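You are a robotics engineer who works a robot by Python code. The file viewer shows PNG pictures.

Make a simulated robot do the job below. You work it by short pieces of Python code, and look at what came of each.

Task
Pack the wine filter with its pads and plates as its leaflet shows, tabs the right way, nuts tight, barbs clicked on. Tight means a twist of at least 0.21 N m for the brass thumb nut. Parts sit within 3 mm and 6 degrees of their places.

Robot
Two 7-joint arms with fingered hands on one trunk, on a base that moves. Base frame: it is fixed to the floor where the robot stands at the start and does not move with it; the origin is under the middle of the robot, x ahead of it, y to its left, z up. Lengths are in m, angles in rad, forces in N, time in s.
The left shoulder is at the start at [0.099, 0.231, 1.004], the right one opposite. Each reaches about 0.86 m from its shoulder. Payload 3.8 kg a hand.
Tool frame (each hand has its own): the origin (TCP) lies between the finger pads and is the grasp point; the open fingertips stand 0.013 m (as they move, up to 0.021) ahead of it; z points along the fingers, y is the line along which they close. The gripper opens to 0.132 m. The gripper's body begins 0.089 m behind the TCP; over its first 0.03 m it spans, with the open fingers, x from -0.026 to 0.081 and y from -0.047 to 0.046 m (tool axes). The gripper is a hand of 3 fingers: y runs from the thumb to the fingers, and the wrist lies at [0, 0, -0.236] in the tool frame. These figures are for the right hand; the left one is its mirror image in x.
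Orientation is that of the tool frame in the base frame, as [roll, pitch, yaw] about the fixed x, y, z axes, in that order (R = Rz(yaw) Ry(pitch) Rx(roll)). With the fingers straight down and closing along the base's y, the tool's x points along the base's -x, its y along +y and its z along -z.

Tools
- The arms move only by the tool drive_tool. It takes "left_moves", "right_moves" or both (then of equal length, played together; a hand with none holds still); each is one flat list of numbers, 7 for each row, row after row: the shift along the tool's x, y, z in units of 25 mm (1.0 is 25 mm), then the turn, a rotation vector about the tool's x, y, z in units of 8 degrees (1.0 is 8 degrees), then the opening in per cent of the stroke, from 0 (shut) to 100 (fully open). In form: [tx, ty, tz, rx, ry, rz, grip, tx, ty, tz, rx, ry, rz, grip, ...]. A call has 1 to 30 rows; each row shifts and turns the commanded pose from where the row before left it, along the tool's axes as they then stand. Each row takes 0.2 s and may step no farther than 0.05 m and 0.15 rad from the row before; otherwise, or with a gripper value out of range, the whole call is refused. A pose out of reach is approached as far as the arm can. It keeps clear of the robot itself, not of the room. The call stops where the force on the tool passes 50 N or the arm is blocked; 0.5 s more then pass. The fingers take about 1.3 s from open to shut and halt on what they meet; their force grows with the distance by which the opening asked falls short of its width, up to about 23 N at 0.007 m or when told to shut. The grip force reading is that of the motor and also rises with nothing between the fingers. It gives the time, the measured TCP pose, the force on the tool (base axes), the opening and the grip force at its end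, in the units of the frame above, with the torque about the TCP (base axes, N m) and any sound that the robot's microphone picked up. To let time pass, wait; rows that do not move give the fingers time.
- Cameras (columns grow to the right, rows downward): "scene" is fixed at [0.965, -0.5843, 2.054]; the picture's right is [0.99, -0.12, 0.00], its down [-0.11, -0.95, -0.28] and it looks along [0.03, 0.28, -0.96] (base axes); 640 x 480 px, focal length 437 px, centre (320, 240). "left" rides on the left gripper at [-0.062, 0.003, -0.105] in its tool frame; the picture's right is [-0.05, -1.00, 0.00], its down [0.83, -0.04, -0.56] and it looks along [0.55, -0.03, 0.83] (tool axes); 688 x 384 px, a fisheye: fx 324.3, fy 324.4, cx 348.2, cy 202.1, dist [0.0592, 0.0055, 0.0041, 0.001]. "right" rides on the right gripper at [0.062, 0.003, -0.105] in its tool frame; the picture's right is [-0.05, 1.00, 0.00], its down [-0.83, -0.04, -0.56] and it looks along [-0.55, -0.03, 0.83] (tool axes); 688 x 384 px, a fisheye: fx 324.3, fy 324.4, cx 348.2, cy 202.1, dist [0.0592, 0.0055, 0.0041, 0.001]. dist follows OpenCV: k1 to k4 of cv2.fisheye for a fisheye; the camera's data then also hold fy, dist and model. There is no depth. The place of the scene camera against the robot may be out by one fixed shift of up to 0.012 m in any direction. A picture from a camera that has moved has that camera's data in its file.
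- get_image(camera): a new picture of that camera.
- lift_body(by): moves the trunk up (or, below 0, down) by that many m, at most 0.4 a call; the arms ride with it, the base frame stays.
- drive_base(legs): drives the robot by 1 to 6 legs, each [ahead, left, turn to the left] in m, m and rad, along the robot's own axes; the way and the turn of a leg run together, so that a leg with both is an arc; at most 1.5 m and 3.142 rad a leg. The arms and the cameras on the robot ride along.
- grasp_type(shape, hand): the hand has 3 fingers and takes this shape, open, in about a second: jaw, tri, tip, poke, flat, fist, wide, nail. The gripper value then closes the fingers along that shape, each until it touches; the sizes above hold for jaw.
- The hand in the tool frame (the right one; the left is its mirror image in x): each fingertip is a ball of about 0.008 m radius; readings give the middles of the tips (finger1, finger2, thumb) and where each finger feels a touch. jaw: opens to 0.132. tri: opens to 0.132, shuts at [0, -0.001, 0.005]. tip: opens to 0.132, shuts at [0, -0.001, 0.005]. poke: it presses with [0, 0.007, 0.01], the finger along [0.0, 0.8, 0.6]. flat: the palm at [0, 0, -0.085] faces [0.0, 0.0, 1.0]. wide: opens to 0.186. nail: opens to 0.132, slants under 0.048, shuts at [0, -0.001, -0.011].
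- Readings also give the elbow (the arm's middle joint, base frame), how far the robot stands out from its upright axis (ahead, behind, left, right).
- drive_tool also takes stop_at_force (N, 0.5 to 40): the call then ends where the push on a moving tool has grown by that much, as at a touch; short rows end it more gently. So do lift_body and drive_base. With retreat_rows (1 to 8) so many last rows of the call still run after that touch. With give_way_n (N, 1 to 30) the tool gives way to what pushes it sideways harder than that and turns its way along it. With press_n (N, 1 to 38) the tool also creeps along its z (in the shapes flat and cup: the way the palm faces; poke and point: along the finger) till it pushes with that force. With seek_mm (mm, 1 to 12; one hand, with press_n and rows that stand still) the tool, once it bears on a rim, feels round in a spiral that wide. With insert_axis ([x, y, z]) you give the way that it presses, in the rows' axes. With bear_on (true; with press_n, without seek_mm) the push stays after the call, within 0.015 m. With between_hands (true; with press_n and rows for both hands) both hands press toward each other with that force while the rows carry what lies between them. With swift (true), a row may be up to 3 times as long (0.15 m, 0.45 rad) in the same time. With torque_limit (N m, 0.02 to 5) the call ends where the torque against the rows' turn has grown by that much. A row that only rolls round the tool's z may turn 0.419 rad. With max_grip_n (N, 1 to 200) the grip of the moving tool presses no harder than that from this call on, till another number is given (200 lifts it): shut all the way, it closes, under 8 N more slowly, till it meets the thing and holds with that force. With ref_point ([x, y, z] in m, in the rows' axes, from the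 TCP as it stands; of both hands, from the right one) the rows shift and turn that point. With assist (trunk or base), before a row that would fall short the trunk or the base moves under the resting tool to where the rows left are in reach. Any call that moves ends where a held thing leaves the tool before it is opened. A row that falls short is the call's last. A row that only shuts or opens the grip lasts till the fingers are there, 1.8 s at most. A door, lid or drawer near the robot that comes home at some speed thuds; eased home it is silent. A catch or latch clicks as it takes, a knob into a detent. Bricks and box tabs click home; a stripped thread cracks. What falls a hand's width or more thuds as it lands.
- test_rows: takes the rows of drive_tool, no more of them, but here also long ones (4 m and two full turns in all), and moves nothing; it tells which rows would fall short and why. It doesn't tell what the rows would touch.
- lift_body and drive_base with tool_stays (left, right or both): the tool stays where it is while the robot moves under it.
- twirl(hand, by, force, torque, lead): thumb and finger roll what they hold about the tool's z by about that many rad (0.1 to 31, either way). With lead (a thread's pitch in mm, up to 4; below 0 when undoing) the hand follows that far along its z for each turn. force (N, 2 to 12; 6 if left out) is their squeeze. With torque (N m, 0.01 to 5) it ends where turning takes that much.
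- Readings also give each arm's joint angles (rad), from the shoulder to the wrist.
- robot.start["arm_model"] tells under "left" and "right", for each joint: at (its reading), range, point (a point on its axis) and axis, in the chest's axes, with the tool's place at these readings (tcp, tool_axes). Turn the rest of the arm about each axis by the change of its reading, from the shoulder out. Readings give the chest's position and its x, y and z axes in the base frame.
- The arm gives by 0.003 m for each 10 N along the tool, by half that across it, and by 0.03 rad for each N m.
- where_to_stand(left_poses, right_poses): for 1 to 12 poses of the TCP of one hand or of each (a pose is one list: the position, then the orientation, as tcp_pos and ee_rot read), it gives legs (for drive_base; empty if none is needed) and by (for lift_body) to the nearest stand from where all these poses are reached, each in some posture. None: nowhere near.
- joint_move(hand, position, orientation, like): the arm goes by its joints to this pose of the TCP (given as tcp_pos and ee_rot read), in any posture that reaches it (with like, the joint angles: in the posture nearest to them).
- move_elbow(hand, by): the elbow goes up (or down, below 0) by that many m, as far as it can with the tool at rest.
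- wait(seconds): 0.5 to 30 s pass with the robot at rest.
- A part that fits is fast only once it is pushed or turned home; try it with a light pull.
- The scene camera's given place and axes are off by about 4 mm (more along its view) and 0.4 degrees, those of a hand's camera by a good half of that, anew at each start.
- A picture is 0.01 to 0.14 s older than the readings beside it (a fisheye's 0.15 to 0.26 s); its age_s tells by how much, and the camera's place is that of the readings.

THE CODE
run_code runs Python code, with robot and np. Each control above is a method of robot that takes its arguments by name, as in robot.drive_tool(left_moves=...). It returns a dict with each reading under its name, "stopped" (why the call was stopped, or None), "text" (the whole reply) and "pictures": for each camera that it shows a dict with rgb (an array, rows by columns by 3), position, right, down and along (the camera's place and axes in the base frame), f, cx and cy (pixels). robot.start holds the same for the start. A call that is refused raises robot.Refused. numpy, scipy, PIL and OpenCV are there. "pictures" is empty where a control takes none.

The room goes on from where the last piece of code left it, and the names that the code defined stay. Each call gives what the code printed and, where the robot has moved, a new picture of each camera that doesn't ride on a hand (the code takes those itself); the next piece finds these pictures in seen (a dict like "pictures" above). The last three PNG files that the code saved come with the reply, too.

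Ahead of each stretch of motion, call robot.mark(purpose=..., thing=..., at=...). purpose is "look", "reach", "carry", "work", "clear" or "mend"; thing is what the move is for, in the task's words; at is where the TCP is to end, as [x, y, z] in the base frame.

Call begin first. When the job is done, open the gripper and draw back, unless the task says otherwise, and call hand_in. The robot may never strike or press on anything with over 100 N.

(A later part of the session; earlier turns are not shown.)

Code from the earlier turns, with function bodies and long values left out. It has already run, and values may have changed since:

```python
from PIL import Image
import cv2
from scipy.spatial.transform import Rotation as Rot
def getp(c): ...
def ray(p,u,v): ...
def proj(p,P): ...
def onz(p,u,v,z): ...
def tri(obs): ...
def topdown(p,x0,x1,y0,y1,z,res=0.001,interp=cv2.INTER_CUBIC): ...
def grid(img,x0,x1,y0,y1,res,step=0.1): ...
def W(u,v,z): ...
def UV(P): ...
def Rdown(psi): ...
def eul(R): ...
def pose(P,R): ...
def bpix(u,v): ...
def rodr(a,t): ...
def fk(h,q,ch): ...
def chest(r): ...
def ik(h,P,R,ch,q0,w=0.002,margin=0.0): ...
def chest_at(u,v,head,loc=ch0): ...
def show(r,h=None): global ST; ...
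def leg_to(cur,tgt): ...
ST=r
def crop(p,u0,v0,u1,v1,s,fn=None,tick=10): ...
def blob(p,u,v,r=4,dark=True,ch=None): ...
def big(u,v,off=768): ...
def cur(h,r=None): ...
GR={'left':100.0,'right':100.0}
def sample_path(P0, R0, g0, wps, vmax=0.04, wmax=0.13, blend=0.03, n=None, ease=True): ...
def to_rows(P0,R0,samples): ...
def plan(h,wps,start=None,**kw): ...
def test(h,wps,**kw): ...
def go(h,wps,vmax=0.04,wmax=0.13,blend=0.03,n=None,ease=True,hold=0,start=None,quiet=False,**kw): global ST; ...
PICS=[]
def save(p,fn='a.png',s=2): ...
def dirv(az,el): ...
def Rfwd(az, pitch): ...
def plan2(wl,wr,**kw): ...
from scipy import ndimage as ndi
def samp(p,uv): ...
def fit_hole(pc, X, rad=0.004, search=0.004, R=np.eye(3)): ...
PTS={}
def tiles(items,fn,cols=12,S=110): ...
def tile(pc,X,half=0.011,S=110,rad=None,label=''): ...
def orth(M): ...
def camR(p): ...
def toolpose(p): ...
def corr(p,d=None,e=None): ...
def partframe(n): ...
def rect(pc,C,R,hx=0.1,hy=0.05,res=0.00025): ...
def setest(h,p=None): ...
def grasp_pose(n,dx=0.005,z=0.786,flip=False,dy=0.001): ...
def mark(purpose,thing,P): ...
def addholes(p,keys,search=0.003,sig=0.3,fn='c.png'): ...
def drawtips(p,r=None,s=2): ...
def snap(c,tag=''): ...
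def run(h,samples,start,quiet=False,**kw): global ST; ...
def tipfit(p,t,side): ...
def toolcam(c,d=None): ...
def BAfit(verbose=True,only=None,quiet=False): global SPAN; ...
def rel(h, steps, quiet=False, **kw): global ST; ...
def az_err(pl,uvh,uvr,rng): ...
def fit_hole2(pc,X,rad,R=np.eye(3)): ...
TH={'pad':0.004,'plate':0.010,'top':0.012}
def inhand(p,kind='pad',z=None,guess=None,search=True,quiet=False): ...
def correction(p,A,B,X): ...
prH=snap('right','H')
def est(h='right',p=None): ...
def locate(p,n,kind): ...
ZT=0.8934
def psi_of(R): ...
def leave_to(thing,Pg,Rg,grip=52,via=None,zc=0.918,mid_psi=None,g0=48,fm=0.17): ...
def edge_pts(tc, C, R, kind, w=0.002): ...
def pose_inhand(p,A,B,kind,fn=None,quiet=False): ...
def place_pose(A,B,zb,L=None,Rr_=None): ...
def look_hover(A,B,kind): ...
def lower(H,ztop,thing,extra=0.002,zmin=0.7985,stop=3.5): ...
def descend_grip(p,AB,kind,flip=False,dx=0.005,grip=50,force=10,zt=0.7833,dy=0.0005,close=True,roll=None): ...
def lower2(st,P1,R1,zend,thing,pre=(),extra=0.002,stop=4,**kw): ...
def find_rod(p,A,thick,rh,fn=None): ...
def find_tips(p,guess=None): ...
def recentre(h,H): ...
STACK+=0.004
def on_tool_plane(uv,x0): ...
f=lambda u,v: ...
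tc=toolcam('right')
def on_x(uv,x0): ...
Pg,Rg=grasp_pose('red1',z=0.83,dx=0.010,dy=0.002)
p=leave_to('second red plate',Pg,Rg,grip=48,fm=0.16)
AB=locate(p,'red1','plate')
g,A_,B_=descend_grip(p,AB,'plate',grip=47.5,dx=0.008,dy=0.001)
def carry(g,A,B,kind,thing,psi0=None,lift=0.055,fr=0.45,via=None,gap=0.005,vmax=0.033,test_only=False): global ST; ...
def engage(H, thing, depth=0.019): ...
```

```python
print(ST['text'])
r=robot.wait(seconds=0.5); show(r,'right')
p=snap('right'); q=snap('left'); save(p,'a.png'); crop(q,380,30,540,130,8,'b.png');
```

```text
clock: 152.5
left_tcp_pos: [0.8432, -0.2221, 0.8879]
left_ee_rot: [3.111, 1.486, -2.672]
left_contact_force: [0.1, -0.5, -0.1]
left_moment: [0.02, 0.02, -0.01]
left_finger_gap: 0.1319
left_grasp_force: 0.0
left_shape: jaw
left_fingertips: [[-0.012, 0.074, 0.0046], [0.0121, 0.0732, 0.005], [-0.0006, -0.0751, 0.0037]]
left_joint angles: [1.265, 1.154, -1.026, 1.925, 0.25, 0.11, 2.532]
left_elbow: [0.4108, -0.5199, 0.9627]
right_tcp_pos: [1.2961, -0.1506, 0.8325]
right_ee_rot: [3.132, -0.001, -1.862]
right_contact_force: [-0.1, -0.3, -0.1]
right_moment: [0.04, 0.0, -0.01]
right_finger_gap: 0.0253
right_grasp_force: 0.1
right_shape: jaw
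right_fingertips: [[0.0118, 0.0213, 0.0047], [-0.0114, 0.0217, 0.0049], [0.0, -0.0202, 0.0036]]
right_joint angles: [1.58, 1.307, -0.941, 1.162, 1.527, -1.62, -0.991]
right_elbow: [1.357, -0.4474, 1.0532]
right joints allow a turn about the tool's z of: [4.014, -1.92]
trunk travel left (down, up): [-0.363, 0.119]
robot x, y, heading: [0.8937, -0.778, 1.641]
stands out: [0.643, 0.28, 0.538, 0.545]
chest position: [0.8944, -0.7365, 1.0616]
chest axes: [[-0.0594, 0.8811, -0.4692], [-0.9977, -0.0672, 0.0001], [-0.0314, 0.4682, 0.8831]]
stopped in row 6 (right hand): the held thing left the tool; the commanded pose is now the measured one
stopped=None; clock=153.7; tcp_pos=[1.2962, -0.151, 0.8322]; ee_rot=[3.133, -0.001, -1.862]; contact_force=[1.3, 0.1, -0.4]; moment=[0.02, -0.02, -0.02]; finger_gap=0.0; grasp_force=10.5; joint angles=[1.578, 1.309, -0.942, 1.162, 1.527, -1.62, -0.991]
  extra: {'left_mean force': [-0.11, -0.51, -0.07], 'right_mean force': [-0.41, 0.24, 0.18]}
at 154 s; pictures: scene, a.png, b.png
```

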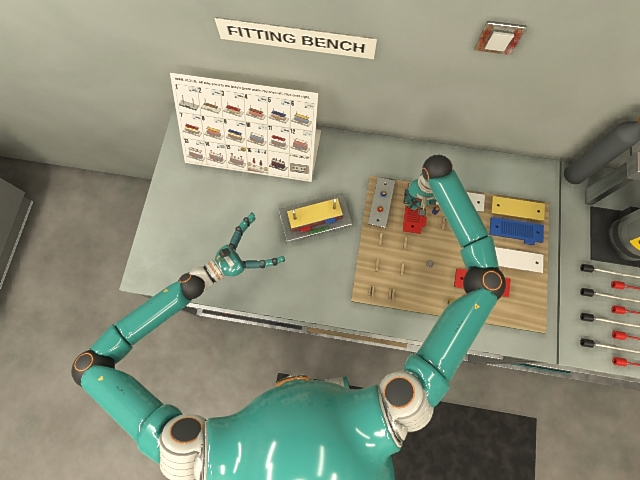

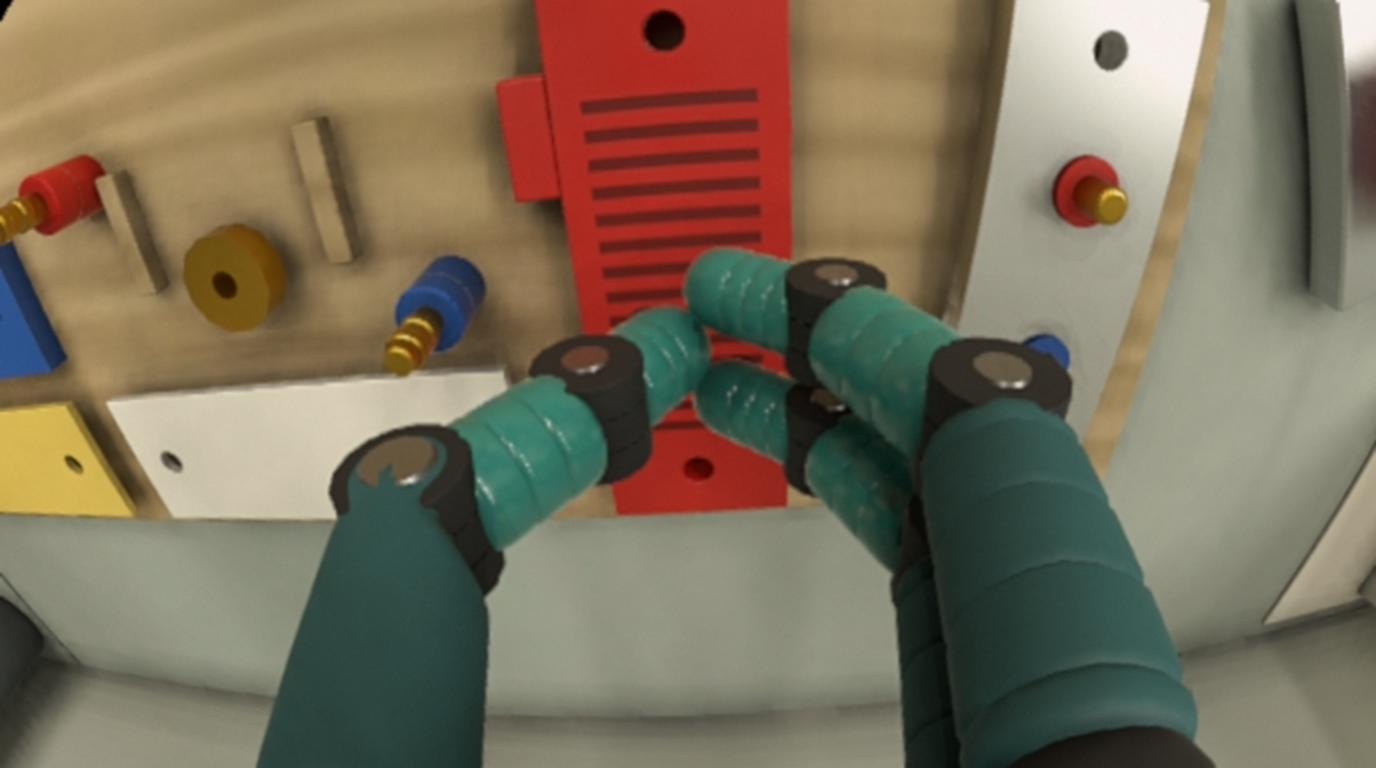

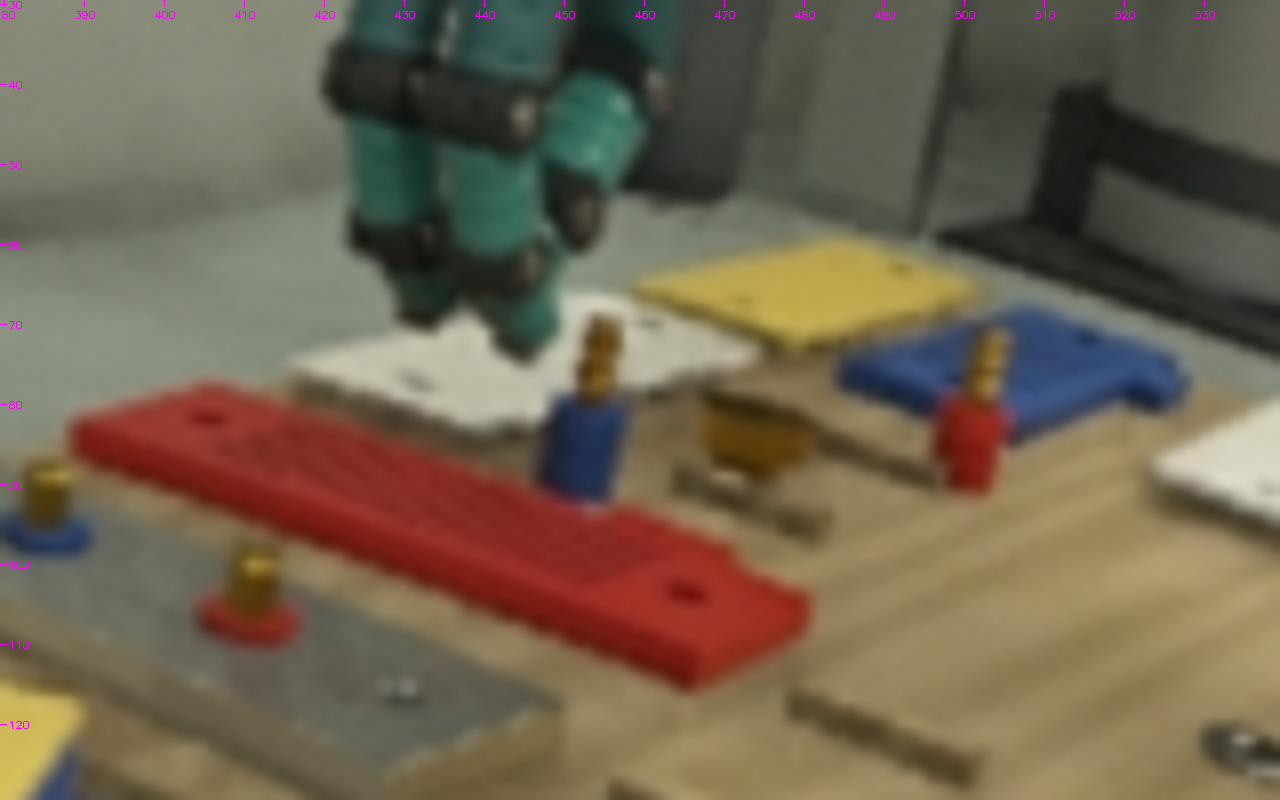

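```python
AB=locate(p,'red1','plate')
def descend_grip(p,AB,kind,flip=False,dx=0.005,grip=50,force=10,zt=0.7833,dy=0.0005,close=True,roll=None,pre_open=0):
    A,B=AB; st=est(p=p)
    psi=np.arctan2(*(B-A)[1::-1])+(np.pi if flip else 0); R=Rdown(psi); P=(A+B)/2+R[:,0]*dx+R[:,1]*dy; P[2]=zt+0.005
    R=R@Rot.from_rotvec([np.radians(roll if roll is not None else (-0.2 if kind=='plate' else 0)),0,0]).as_matrix()
    print('shift',np.round((P-st[0])*1000,1))
    mid=P.copy(); mid[2]=max(P[2]+0.012,(P[2]+st[0][2])/2)
    S=sample_path(*st,grip if pre_open else GR['right'],[(mid,R,grip),(P,R,grip)],vmax=0.005,ease=False,blend=0)
    S+=[(P-[0,0,d],R,grip) for d in (0.002,0.0035,0.0045,0.0055,0.0065,0.0075,0.0085,0.0095)]
    r=run('right',S,st,stop_at_force=2.5,quiet=True); print('touch:',r['right_tcp_pos'],r['right_ee_rot'],r.get('right_touch'),r['right_contact_force'],r['right_finger_gap'],(r['stopped'] or '')[:20])
    if not close or abs(r['right_tcp_pos'][2]-zt)>0.003: print('not closing'); return None
    steps=[(0,0,-0.0010,grip),(0,0,0,0)] if kind=='pad' else [(0,0,0,0)]
    r=rel('right',steps,max_grip_n=force,quiet=True)
    for k in range(3):
        if r['right_grasp_force']<0.75*force: r=rel('right',[(0,0,0,0)]*2,quiet=True)
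    print('grip:',r['right_tcp_pos'],r['right_finger_gap'],r['right_grasp_force'],r.get('right_touch'),r['right_contact_force'],r['right_fingertips'])
    g=snap('right','grip'); save(g,'a.png')
    a,b,_=inhand(g,kind,guess=[(0.062-dx,0),(-0.062-dx,0)],z=0.003,quiet=True)
    A2,B2,Rh=pose_inhand(g,a,b,kind)
    return g,A2,B2
def trylift(A,B,kind):
    r=rel('right',[(0,0,-0.002,0),(0,0,-0.004,0),(0,0,-0.006,0),(0,0,0,0),(0,0,0,0)],quiet=True)
    print('lift:',r['right_tcp_pos'],r['right_finger_gap'],r['right_grasp_force'],r.get('right_touch'),r.get('right_mean force'),r['right_fingertips'],r['stopped'])
    g=snap('right','lift'); save(g,'a.png'); A2,B2,Rh=pose_inhand(g,A,B,kind); return g,A2,B2
mark('mend','second red plate',[*((AB[0]+AB[1])/2)[:2],0.784])
g,A_,B_=descend_grip(p,AB,'plate',grip=47.5,dx=0.006,dy=0.001,force=5,pre_open=1)
g,A_,B_=trylift(A_,B_,'plate')
```

```text
red1 0 (array([ 2.9, -1.1,  0. ]), np.float64(4.47), np.float64(0.08), 48)
red1 1 (array([ 2.2, -0.8,  0. ]), np.float64(4.66), np.float64(0.09), 48)
span 0.12403173805403307
shift [  1.9   0.1 -43.7]
touch: [1.2983, -0.1512, 0.7841] [-3.141, -0.001, -1.854] [[0.0117, 0.0403, 0.015], None, None] [-0.4, 0.9, 0.8] 0.0625 stopped in row 15 (r
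grip: [1.2983, -0.1512, 0.784] 0.0524 5.2 [[0.0115, 0.0284, 0.0044], [-0.0111, 0.0279, 0.0059], [-0.0002, -0.0282, 0.0039]] [0.3, 0.9, -0.3] [[0.0114, 0.034, 0.0053], [-0.0126, 0.033, 0.0047], [0.0002, -0.035, 0.0043]]
pose: A [55.99  0.24  3.75] B [-68.01  -0.63   3.68] rotvec deg [-0.02 -0.03  0.4 ] z at grip 3.72 edge bias -0.14 n 40 res 0.38
lift: [1.2987, -0.1515, 0.795] 0.0524 4.9 [[0.0125, 0.0281, 0.0051], [-0.0109, 0.0283, 0.0054], [0.0005, -0.0282, 0.0049]] [-0.11, 0.0, -0.62] [[0.0114, 0.034, 0.0053], [-0.0126, 0.033, 0.0047], [0.0002, -0.035, 0.0043]] None
pose: A [56.38  0.26  3.52] B [-67.61  -0.61   4.17] rotvec deg [-0.29  0.3   0.4 ] z at grip 3.82 edge bias -0.19 n 39 res 0.51
at 160 s; pictures: scene, a.png
```

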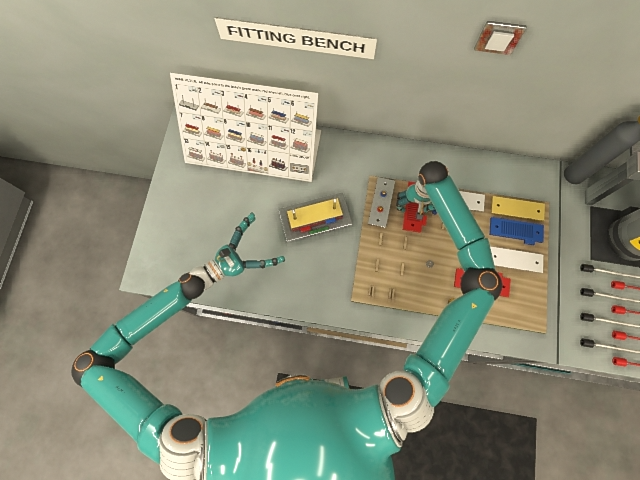

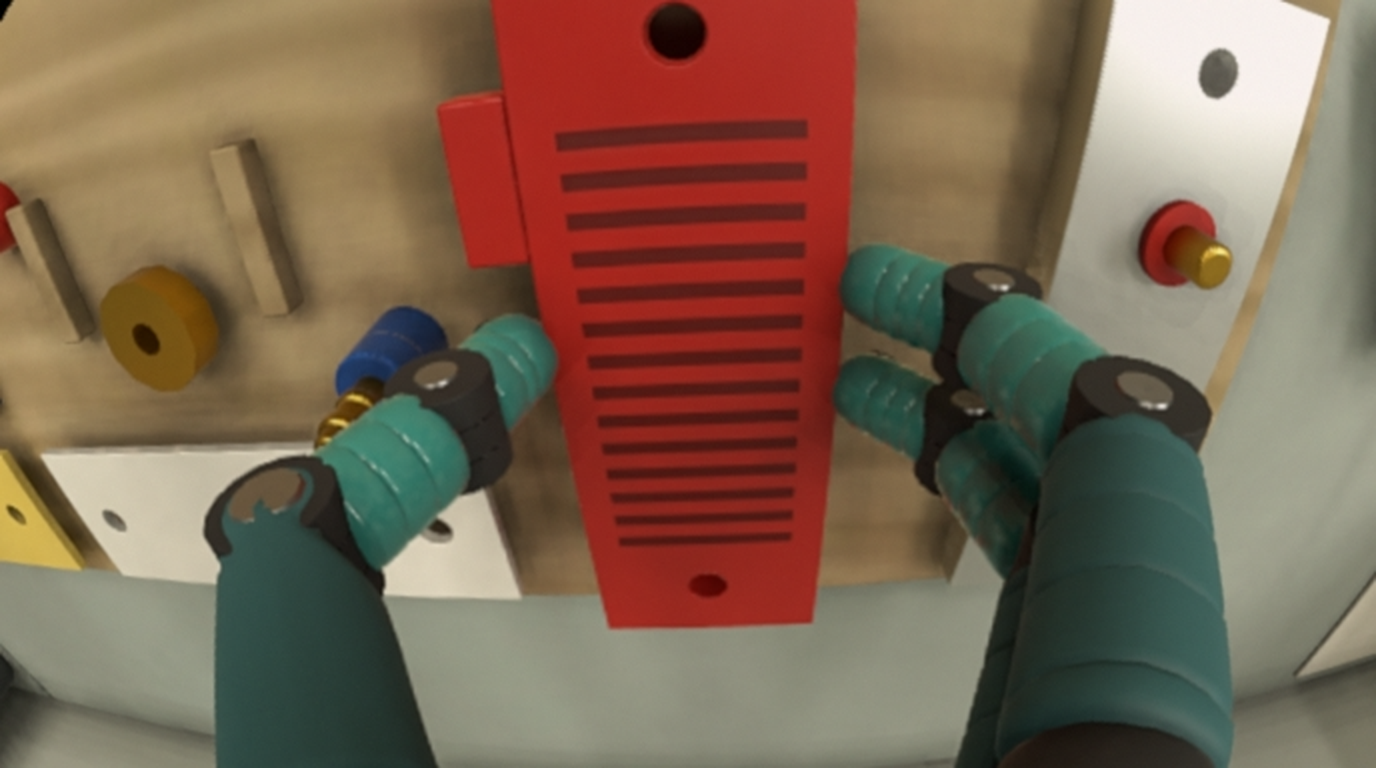

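```python
mark('carry','second red plate',[0.983,-0.137,0.913])
r=rel('right',[(0,0,-d,0) for d in (0.004,0.008,0.008,0.008,0.008,0.008,0.008,0.004,0)],quiet=True)
print('lift:',r['right_tcp_pos'],r['right_finger_gap'],r['right_grasp_force'],r.get('right_touch'),r['right_fingertips'],r['stopped'])
g=snap('right','lift'); A_,B_,Rh=pose_inhand(g,A_,B_,'plate')
```

```text
lift: [1.2982, -0.1512, 0.8518] 0.0524 4.7 [[0.0123, 0.0274, 0.0056], [-0.0108, 0.0278, 0.005], [0.0006, -0.0286, 0.0049]] [[0.0114, 0.034, 0.0053], [-0.0126, 0.033, 0.0047], [0.0002, -0.035, 0.0043]] None
pose: A [56.2   0.23  3.58] B [-67.79  -0.58   4.35] rotvec deg [-0.16  0.36  0.37] z at grip 3.93 edge bias -0.17 n 40 res 0.58
at 162 s; pictures: scene
```

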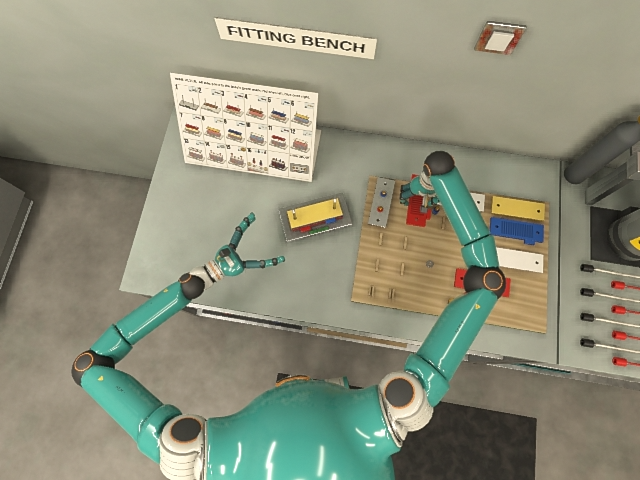

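```python
def smooth_path(P0,R0,g,wps,vxy=0.02,vz=0.009,wmax=0.08,acc=0.004,blend=0.03,v0=0.0):
    dense=sample_path(P0,R0,g,wps,vmax=0.001,wmax=0.004,blend=blend,ease=False); dense=[(P0,R0,g)]+dense
    P=np.array([d[0] for d in dense]); n=len(P)
    dP=np.diff(P,axis=0); ang=np.array([Rot.from_matrix(dense[i][1].T@dense[i+1][1]).magnitude() for i in range(n-1)])
    ds=np.maximum(np.maximum(np.linalg.norm(dP,axis=1),ang*0.1),1e-6)
    tmin=np.max([np.linalg.norm(dP,axis=1)/vxy,np.abs(dP[:,2])/vz,ang/wmax],axis=0)+1e-9
    v=np.r_[ds/tmin,0.0015]; v[0]=max(v0,0.0015)
    T=dP/np.maximum(np.linalg.norm(dP,axis=1),1e-9)[:,None]; k=np.r_[0,np.linalg.norm(np.diff(T,axis=0),axis=1)/ds[1:],0]
    k=ndi.uniform_filter1d(k,9); v=np.minimum(v,np.sqrt(1.5*acc/np.maximum(k,1e-6)))
    for i in range(1,n): v[i]=min(v[i],np.sqrt(v[i-1]**2+2*acc*ds[i-1]))
    for i in range(n-2,-1,-1): v[i]=min(v[i],np.sqrt(v[i+1]**2+2*acc*ds[i]))
    t=np.r_[0,np.cumsum(2*ds/(v[1:]+v[:-1]))]; N=int(np.ceil(t[-1])); out=[]
    for tt in np.arange(1,N+1)*t[-1]/N:
        x=np.interp(tt,t,np.arange(n)); i=min(int(x),n-2); f=x-i
        out.append((P[i]*(1-f)+P[i+1]*f,dense[i][1]@Rot.from_rotvec(f*Rot.from_matrix(dense[i][1].T@dense[i+1][1]).as_rotvec()).as_matrix(),dense[i][2]*(1-f)+dense[i+1][2]*f))
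    return out
def play(h,S,start,hold=2,check=True,**kw):
    global ST
    rows=to_rows(start[0],start[1],S+[S[-1]]*hold); n=len(rows)//7
    if check:
        sub=S[::int(np.ceil(len(S)/29))]+[S[-1]]
        t=robot.test_rows(**{h+'_moves':to_rows(start[0],start[1],sub[:30])})['text']
        if not t.startswith('every row'): print(t); return None
    for i in range(0,n,30):
        r=robot.drive_tool(**{h+'_moves':rows[i*7:(i+30)*7]},**kw); ST=r
        if r['stopped']: break
    GR[h]=rows[-1]
    print(n,'rows',r['stopped'],r[h+'_tcp_pos'],r[h+'_finger_gap'],r[h+'_grasp_force'],r.get(h+'_mean force'),r[h+'_joint angles'])
    return r
def carry(g,A,B,kind,thing,psi0=None,zl=0.845,fr=0.45,via=None,gap=0.005,vxy=0.025,vz=0.010,acc=0.005,wmax=0.1,dry=False):
    P0,R0=est(p=g)
    Pp,Rp=place_pose(A,B,ZT+gap+TH[kind])
    psi0=psi_of(R0) if psi0 is None else psi0; psi1=psi_of(Rp)
    d=Pp-P0; d[2]=0; L=np.linalg.norm(d); f=min(0.7,max((L-0.18)/L,0.1))
    M=P0+d*f; M[2]=Pp[2]+0.010
    N=Pp+[0,0,0.016]
    wps=([(np.r_[P0[:2],zl],R0,0)] if zl>P0[2]+0.003 else [])+(via or [(M,Rdown(psi0+(psi1-psi0)*min(f*1.2,1)),0)])+[(N,Rp,0),(Pp,Rp,0)]
    S=smooth_path(P0,R0,0,wps,vxy=vxy,vz=vz,acc=acc,wmax=wmax,blend=0.025)
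    if dry: print(len(S)); return S
    mark('carry',thing,Pp)
    r=play('right',S,(P0,R0))
    if r is None or r['stopped']: return None
    return look_hover(A,B,kind)
S=carry(g,A_,B_,'plate','second red plate',dry=True,vxy=0.02,acc=0.004)
print(np.round(np.diff([s[0] for s in S],axis=0)*1000,1).tolist())
```

```text
23
[[-6.2, 0.3, 3.3], [-9.5, 0.5, 5.0], [-12.7, 0.6, 6.7], [-15.9, 0.8, 8.4], [-17.0, 0.8, 9.0], [-17.0, 0.8, 9.0], [-17.0, 0.8, 9.0], [-17.0, 0.8, 8.9], [-17.9, 0.9, 7.0], [-18.9, 0.9, 3.6], [-19.2, 0.9, 0.9], [-19.2, 0.9, 0.6], [-19.2, 0.9, 0.6], [-19.2, 0.9, 0.6], [-19.2, 0.9, 0.6], [-19.2, 0.9, 0.6], [-17.5, 0.8, 0.6], [-13.8, 0.7, 0.1], [-10.0, 0.5, -1.5], [-5.5, 0.3, -3.8], [-0.4, 0.0, -6.5], [0.0, 0.0, -3.3]]
at 162 s; pictures: none, as the robot has not moved
```

```python
H=carry(g,A_,B_,'plate','second red plate',vxy=0.02,acc=0.004)
```

```text
25 rows None [0.986, -0.1362, 0.9149] 0.052 5.3 [0.15, -0.11, -0.81] [1.974, 0.756, -1.025, 1.094, 1.464, -1.817, 0.672]
pose: A [55.95 -0.    3.37] B [-68.04  -0.56   4.66] rotvec deg [-0.4   0.59  0.26] z at grip 3.95 edge bias -0.06 n 40 res 0.57
rod seen minus expected [ 0.4 -0.2  0. ] score 142.9 gap under part 7.7
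correction mm [-1.72 -0.28 -0.03] mrad [-1.2 -5.2 -5.8]
at 167 s; pictures: scene, a.png
```

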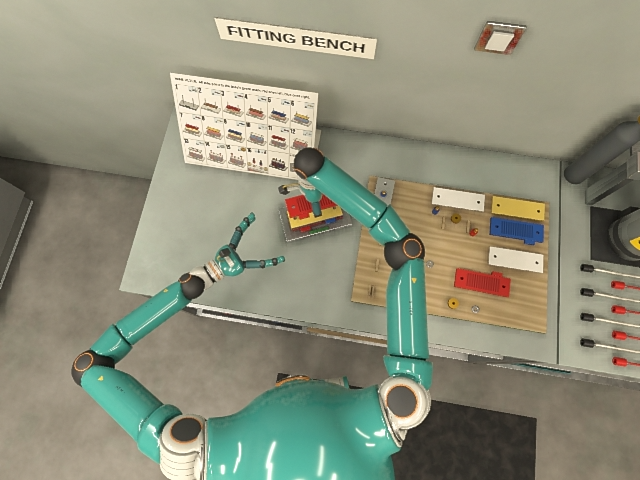

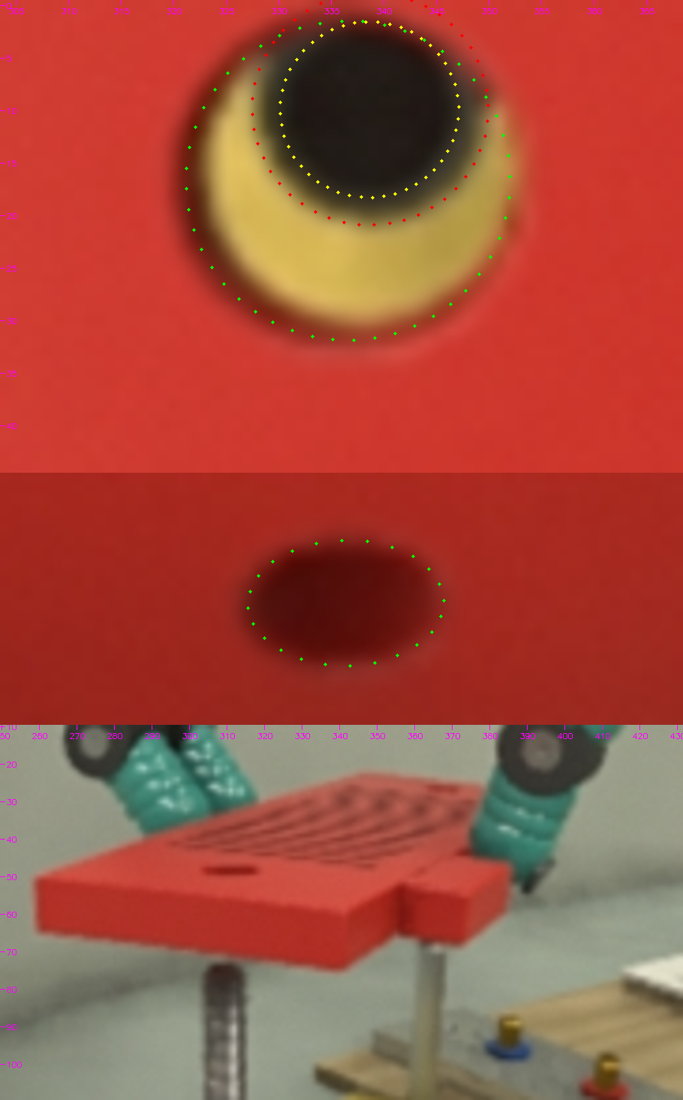

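```python
def put(H,thing):
    r,h=engage(H,thing)
    if r['stopped']: print('stopped while engaging'); return r,h
    st,P1,R1,zc=recentre(h,H)
    if np.linalg.norm(P1-st[0])>0.002: print('large correction'); return r,h
    return lower2(st,P1,R1,STACK+TH[H['kind']]+P1[2]-zc,thing,pre=(-0.001,-0.003,-0.006,-0.009),extra=0.001,stop=3.5)
r,h=put(H,'second red plate')
```

```text
engage [-1.75 -0.31  0.  ]  [0.9831, -0.137, 0.8879] aim 0.8884 [0.2, 0.1, -1.1]
pose: A [55.87 -0.03  3.36] B [-68.13  -0.47   4.35] rotvec deg [-0.24  0.46  0.2 ] z at grip 3.8 edge bias -0.1 n 40 res 0.54
tips minus expected [-0.4 -0.4  0. ] [-3.  -0.7  0. ]
rods minus holes: along 0.21 across 0.03 0.11
rows 17 stopped in row 6 (righ [0.9821, -0.1368, 0.8798] expected z 0.8278 [0.5, 0.6, -0.7] [0.01, 0.02, -0.04] 0.0518 {}
at 171 s; pictures: scene, c.png, b.png, a.png
```

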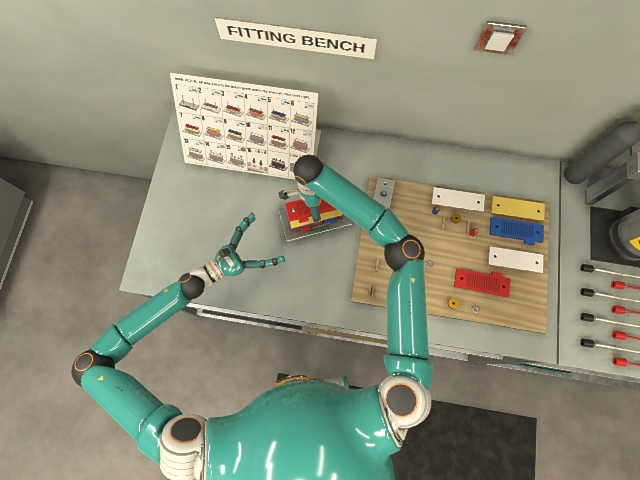

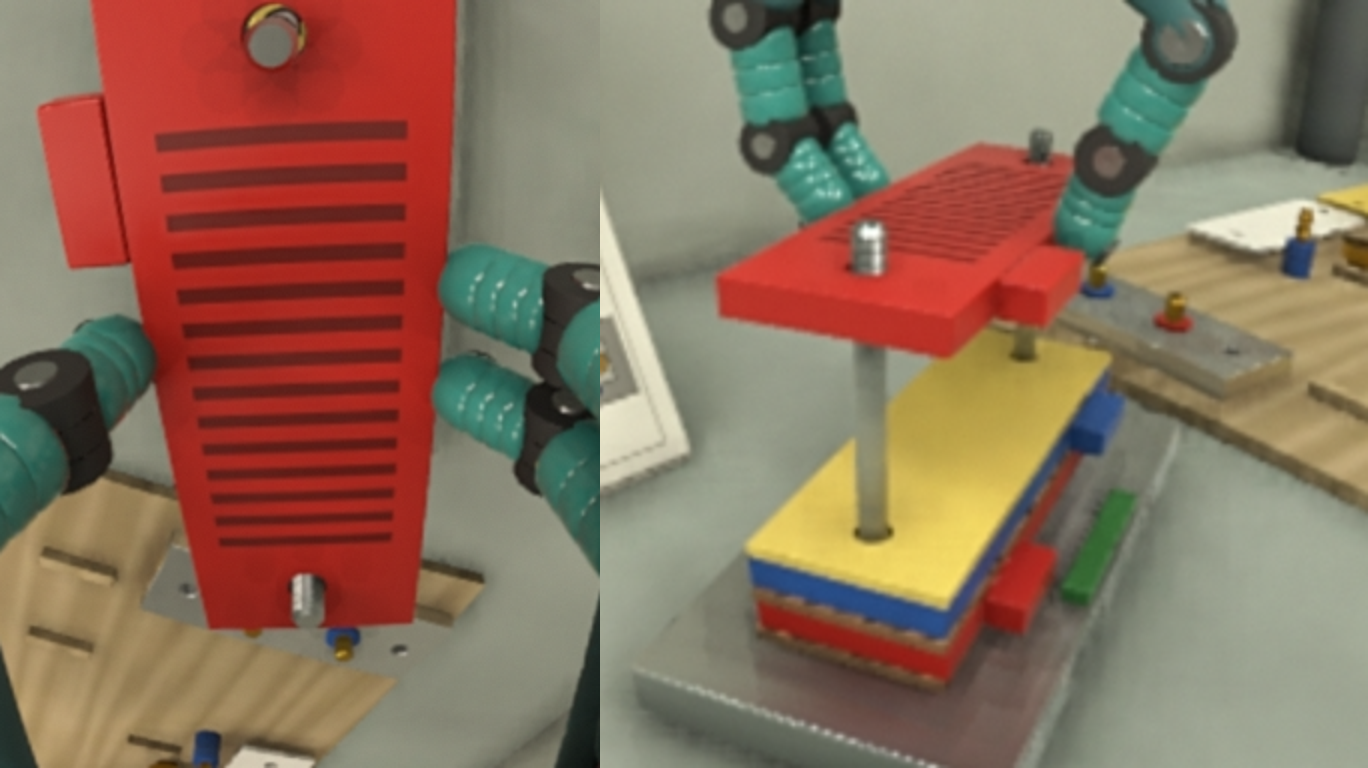

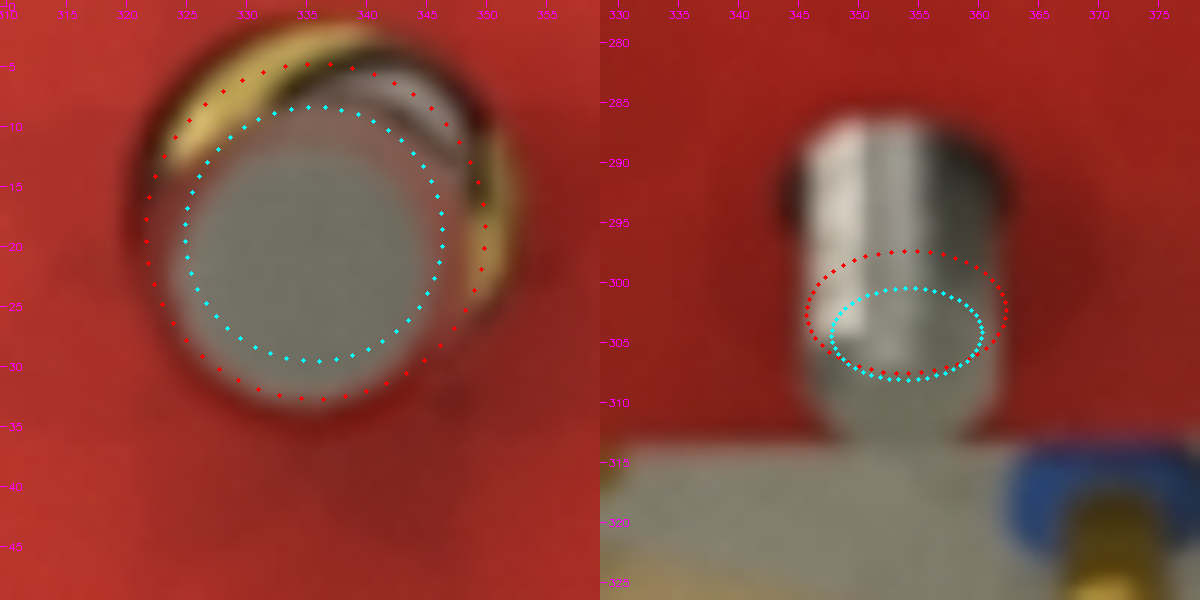

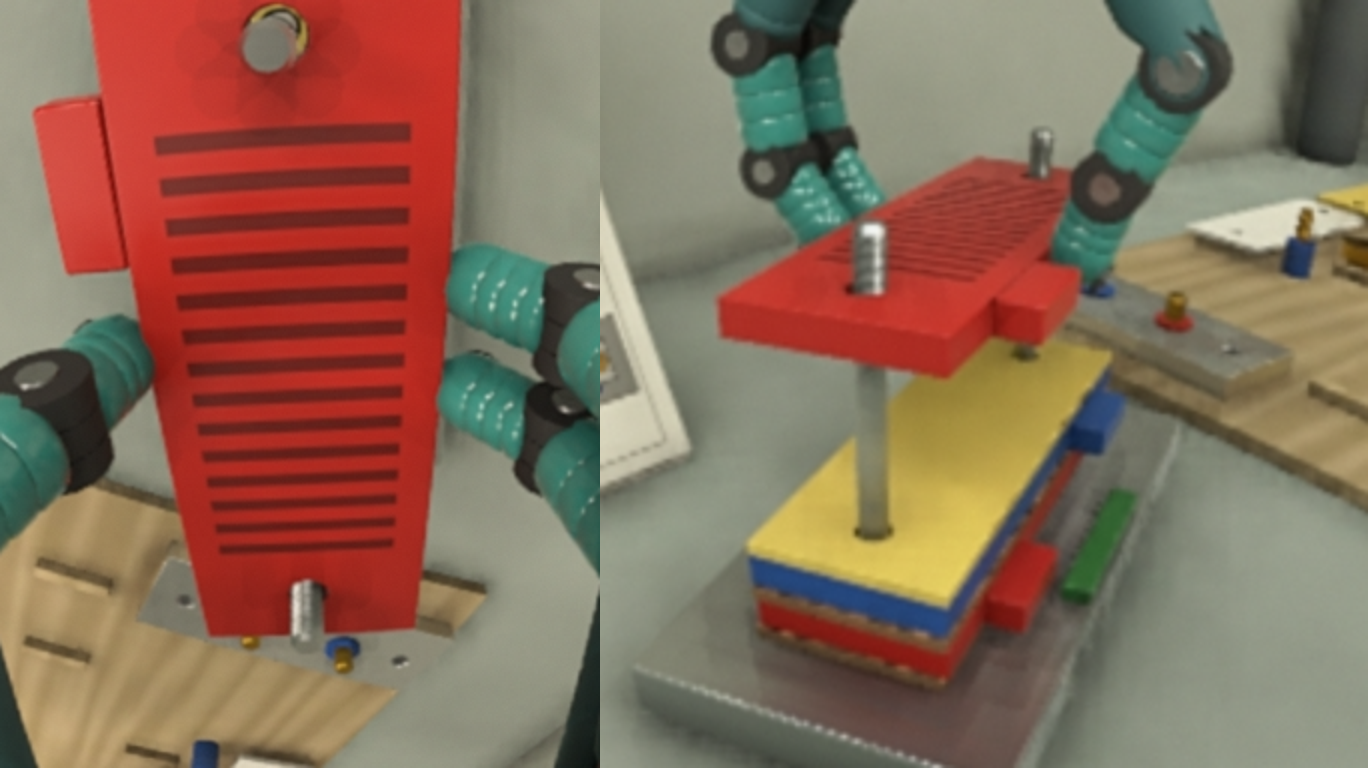

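```python
def find_tipL(p,rflat=0.00315):
    pc=corr(p); ang=np.linspace(0,2*np.pi,40,endpoint=False); D=np.stack([np.cos(ang),np.sin(ang),0*ang],1)
    g0=PTS['tipL']; g=np.arange(-0.0022,0.0022,0.0001); GX,GY=np.meshgrid(g,g); C=np.stack([g0[0]+GX,g0[1]+GY,np.full_like(GX,ZT)],-1).reshape(-1,3)
    ref=np.median(samp(pc,proj(pc,g0+D*0.0007)),0)
    ch=lambda s: np.concatenate([s,2*(s[...,:1]-s[...,1:2]),2*(s[...,2:]-s[...,1:2])],-1)
    dist=lambda rad: np.clip(np.linalg.norm(ch(samp(pc,proj(pc,C[:,None]+D*rad)))-ch(ref),axis=-1),0,45).mean(1)
    sc=dist(rflat+0.0003)-dist(rflat-0.0003)-0.5*dist(rflat-0.0007)
    X=C[sc.argmax()]
    u,v=proj(pc,X); u0=int(u)-25; v0=max(int(v)-27,0); im=crop(p,u0,v0,u0+50,v0+50,9,tick=5)
    for q in proj(pc,X+D*rflat): cv2.circle(im,(int((q[0]-u0+.5)*9),int((q[1]-v0+.5)*9)),1,(0,255,255),-1)
    print('tip minus expected',np.round((X-g0)*1000,2),round(sc.max(),1))
    return X,im
def far_rod_offset(p,B):
    # sideways offset of the far rod from its hole, from the shaft's two edges just over the part
    pc=corr(p); Bw=pc['TP']+pc['TR']@B; e=Bw-pc['position']; e[2]=0; e/=np.linalg.norm(e); n=np.cross([0,0,1],e)
    tt=np.arange(-0.007,0.007,0.00005); res=[]
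    for dz in np.arange(0.004,min(ZT-Bw[2]-0.0015,0.009),0.001):
        s=samp(pc,proj(pc,Bw+[0,0,dz]+np.outer(tt,n))); s=ndi.gaussian_filter1d(s,3,axis=0); g=np.linalg.norm(np.gradient(s,axis=0),axis=1)
        off=np.arange(-0.002,0.002,0.00005); best=None
        sc=[np.minimum(np.interp(o-0.0038,tt,g),4)+np.minimum(np.interp(o+0.0038,tt,g),4)+0.1*(np.interp(o-0.0038,tt,g)+np.interp(o+0.0038,tt,g)) for o in off]
        res.append(off[int(np.argmax(sc))])
    return np.array(res)
cands=[prH]+[x for x in PICS if x['tag'] in('down','eng') and x['cam']=='right' and 0.865<x['tcp'][2]<0.895]
ims=[find_tipL(q)[1] for q in cands]; tiles(ims,'b.png',cols=3)
A2,B2,Rh=pose_inhand(h,H['A'],H['B'],'plate'); print(far_rod_offset(h,B2)*1000)
pc=corr(h); print(find_tipL(h)[0]-(pc['TP']+pc['TR']@A2))
```

```text
tip minus expected [ 0.2 -0.3  0. ] 14.1
tip minus expected [-0.5  0.   0. ] 19.8
tip minus expected [-0.3 -0.4  0. ] 17.1
tip minus expected [ 0.  -0.5  0. ] 22.2
tip minus expected [ 0.3 -1.2  0. ] 5.2
tip minus expected [-0.6 -0.3  0. ] 11.5
pose: A [55.24  0.26  1.47] B [-68.75  -0.26   2.62] rotvec deg [0.1  0.53 0.24] z at grip 1.99 edge bias -0.05 n 40 res 0.51
[-0.3  -0.3  -0.35 -0.35 -0.35]
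tip minus expected [-0.6 -0.3  0. ] 11.5
[ 0.0001 -0.0009  0.0149]
at 171 s; pictures: b.png
```

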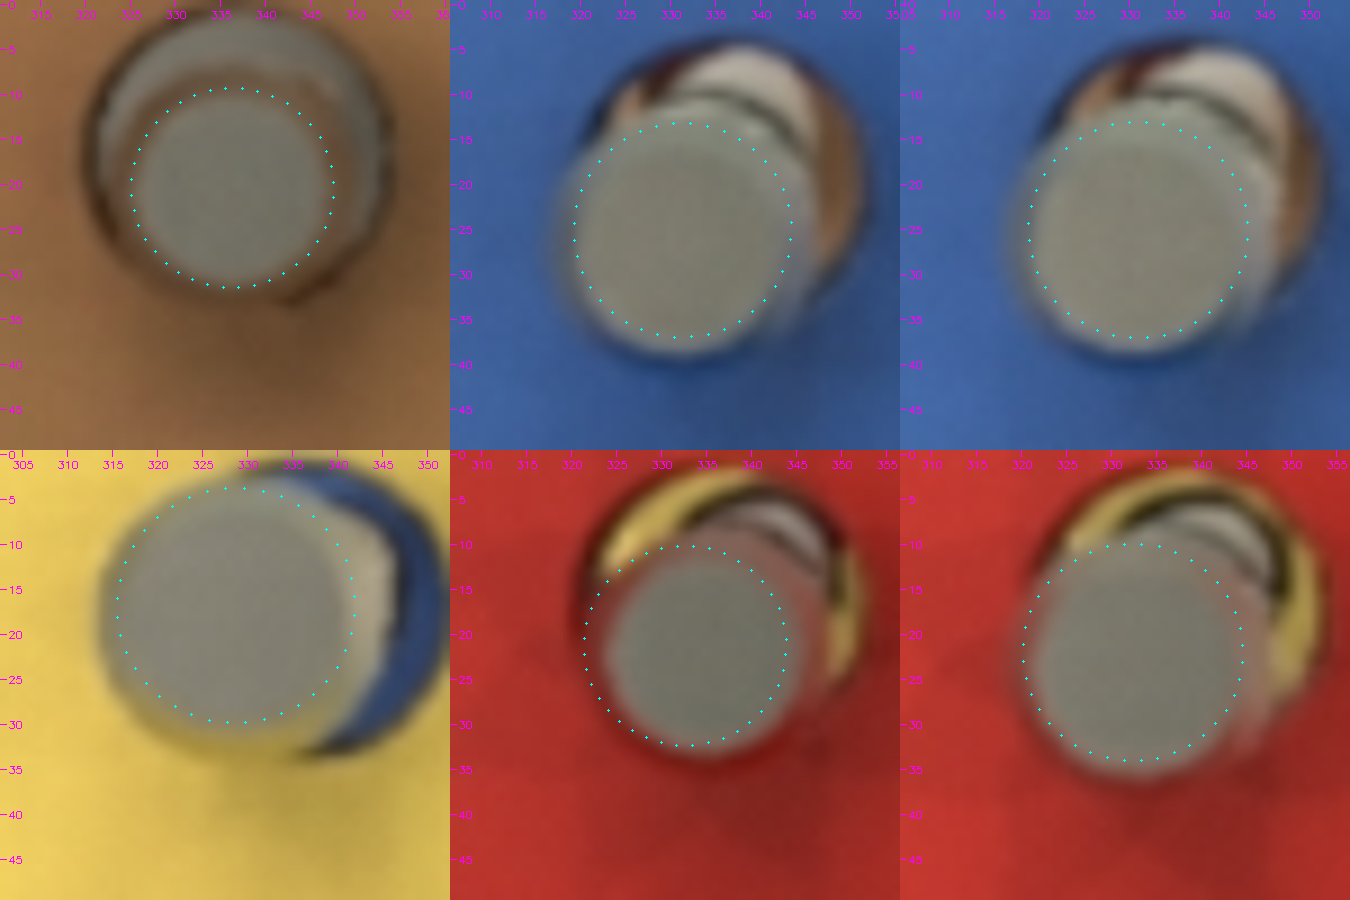

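```python
def find_tipL(p,rflat=0.0029,quiet=False):
    pc=corr(p); ang=np.linspace(0,2*np.pi,48,endpoint=False); D=np.stack([np.cos(ang),np.sin(ang),0*ang],1)
    g0=PTS['tipL']; g=np.arange(-0.002,0.002,0.0001); GX,GY=np.meshgrid(g,g); C=np.stack([g0[0]+GX,g0[1]+GY,np.full_like(GX,ZT)],-1).reshape(-1,3)
    q=dict(pc); q['rgb']=ndi.gaussian_filter(p['rgb'].astype(np.float32),(0.6,0.6,0))
    S=lambda rad: samp(q,proj(q,C[:,None]+D*rad))
    s0,s1,s2,s3=S(rflat-0.0009),S(rflat-0.00035),S(rflat+0.00035),S(rflat-0.0015)
    f=lambda a,b: np.sqrt(np.linalg.norm(a-b,axis=-1)).mean(1)
    sc=f(s2,s1)-f(s1,s0)-0.5*f(s0,s3)
    X=C[sc.argmax()]
    u,v=proj(pc,X); u0=int(u)-25; v0=max(int(v)-27,0); im=crop(p,u0,v0,u0+50,v0+50,9,tick=5)
    for w in proj(pc,X+D*rflat): cv2.circle(im,(int((w[0]-u0+.5)*9),int((w[1]-v0+.5)*9)),1,(0,255,255),-1)
    if not quiet: print('tip minus expected',np.round((X-g0)*1000,2),round(float(sc.max()),1),np.round([u,v],1))
    return X,im
ims=[find_tipL(q)[1] for q in cands]; tiles(ims,'b.png',cols=3)
```

```text
tip minus expected [ 0.3 -0.4  0. ] 3.9 [335.9  20.7]
tip minus expected [ 0.1 -0.1  0. ] 3.2 [330.8  27.4]
tip minus expected [ 0.2 -0.4  0. ] 3.4 [330.8  27. ]
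tip minus expected [ 0.3 -0.5  0. ] 2.8 [328.6  18.1]
tip minus expected [ 0.6 -0.6  0. ] 3.5 [334.7  22.5]
tip minus expected [-0.1 -0.2  0. ] 3.1 [332.6  24. ]
at 171 s; pictures: b.png
```

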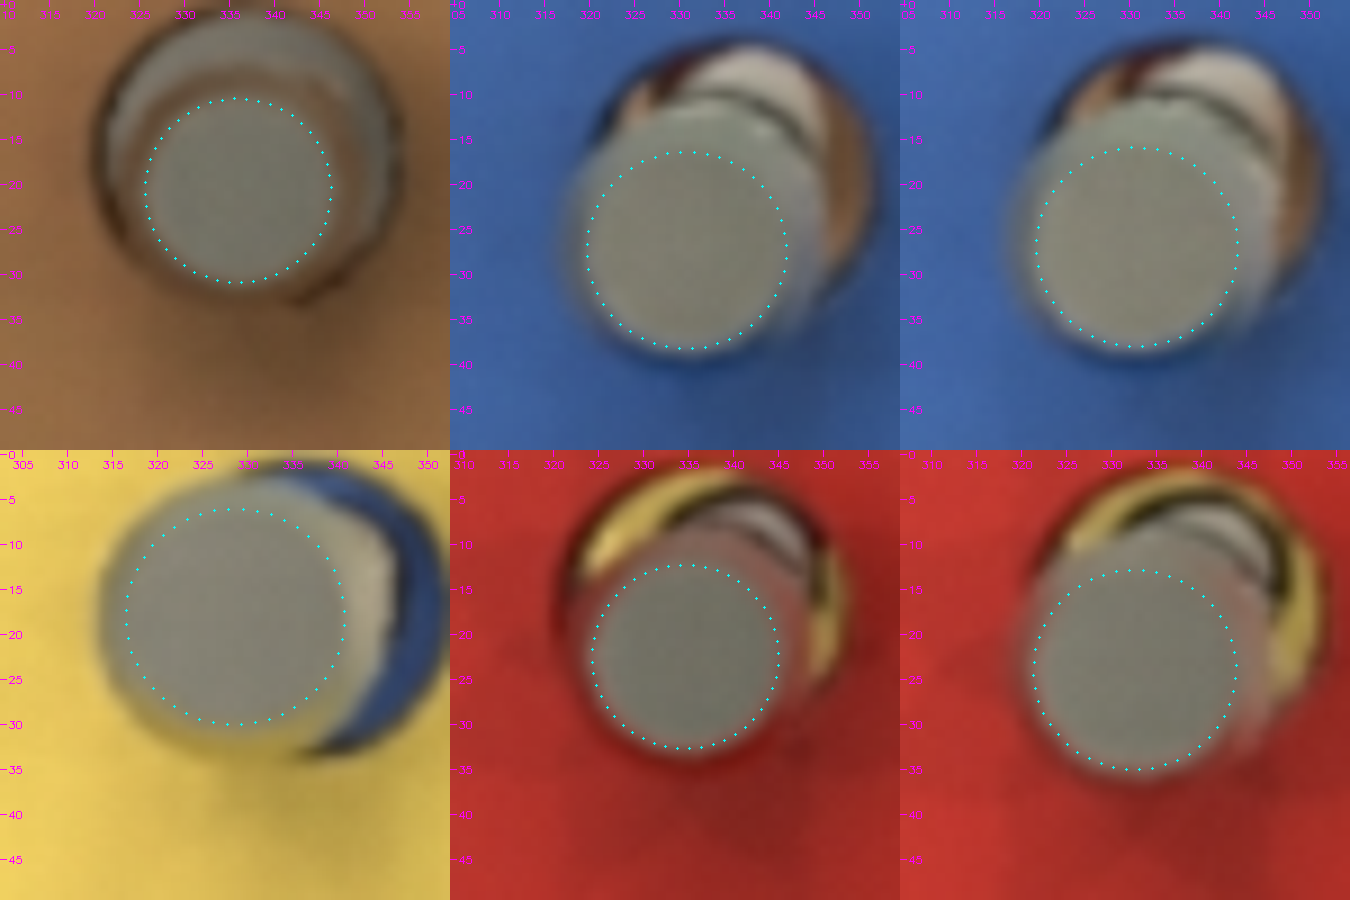

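```python
PTS['tipL']=PTS['tipL']+[0.0002,-0.00035,0]; PTS['tipR']=PTS['tipR']+[0.0002,-0.00035,0]
def recentre(h,H):
    A2,B2,Rh=pose_inhand(h,H['A'],H['B'],H['kind'])
    pc=corr(h); st=(pc['TP'],pc['TR']); L,im=find_tipL(h); R_=L+PTS['tipR']-PTS['tipL']
    u,v=proj(pc,R_); Image.fromarray(np.hstack([im,crop(h,int(u)-25,int(v)-35,int(u)+25,int(v)+15,9,tick=5)])).save('b.png')
    Aw,Bw=pc['TP']+pc['TR']@A2,pc['TP']+pc['TR']@B2
    e=(Bw-Aw); e[2]=0; e/=np.linalg.norm(e); n=np.cross([0,0,1],e)
    dl,dr=(L-Aw)@n,(R_-Bw)@n; dx=(L-Aw)@e
    fo=far_rod_offset(h,B2); dr2=np.median(fo) if len(fo) else dr
    print('rods minus holes: along',round(dx*1000,2),'across',round(dl*1000,2),round(dr*1000,2),'far seen',np.round(fo*1000,2))
    if abs(dr2-dr)<0.0008: dr=0.3*dr+0.7*dr2
    dpsi=(dr-dl)/0.124
    Rz=Rot.from_euler('z',dpsi).as_matrix(); P1=Aw+Rz@(pc['TP']-Aw)+e*dx+n*dl
    return st,P1,Rz@pc['TR'],(Aw[2]+Bw[2])/2
st,P1,R1,zc=recentre(h,H)
r,h=lower2(st,P1,R1,STACK+0.010+P1[2]-zc,'second red plate',pre=(0.001,0.001,-0.001,-0.003),extra=0.001,stop=3.5)
```

```text
pose: A [55.24  0.26  1.47] B [-68.75  -0.26   2.62] rotvec deg [0.1  0.53 0.24] z at grip 1.99 edge bias -0.05 n 40 res 0.51
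tip minus expected [-0.3  0.2  0. ] 3.1 [332.8  24. ]
rods minus holes: along 0.48 across -0.81 -0.57 far seen [-0.3  -0.3  -0.35 -0.35 -0.35]
rows 17  [0.9821, -0.1382, 0.8255] expected z 0.826 [-0.1, -0.8, -1.7] [-0.01, 0.01, 0.01] 0.0518 {}
at 175 s; pictures: scene, b.png, a.png
```

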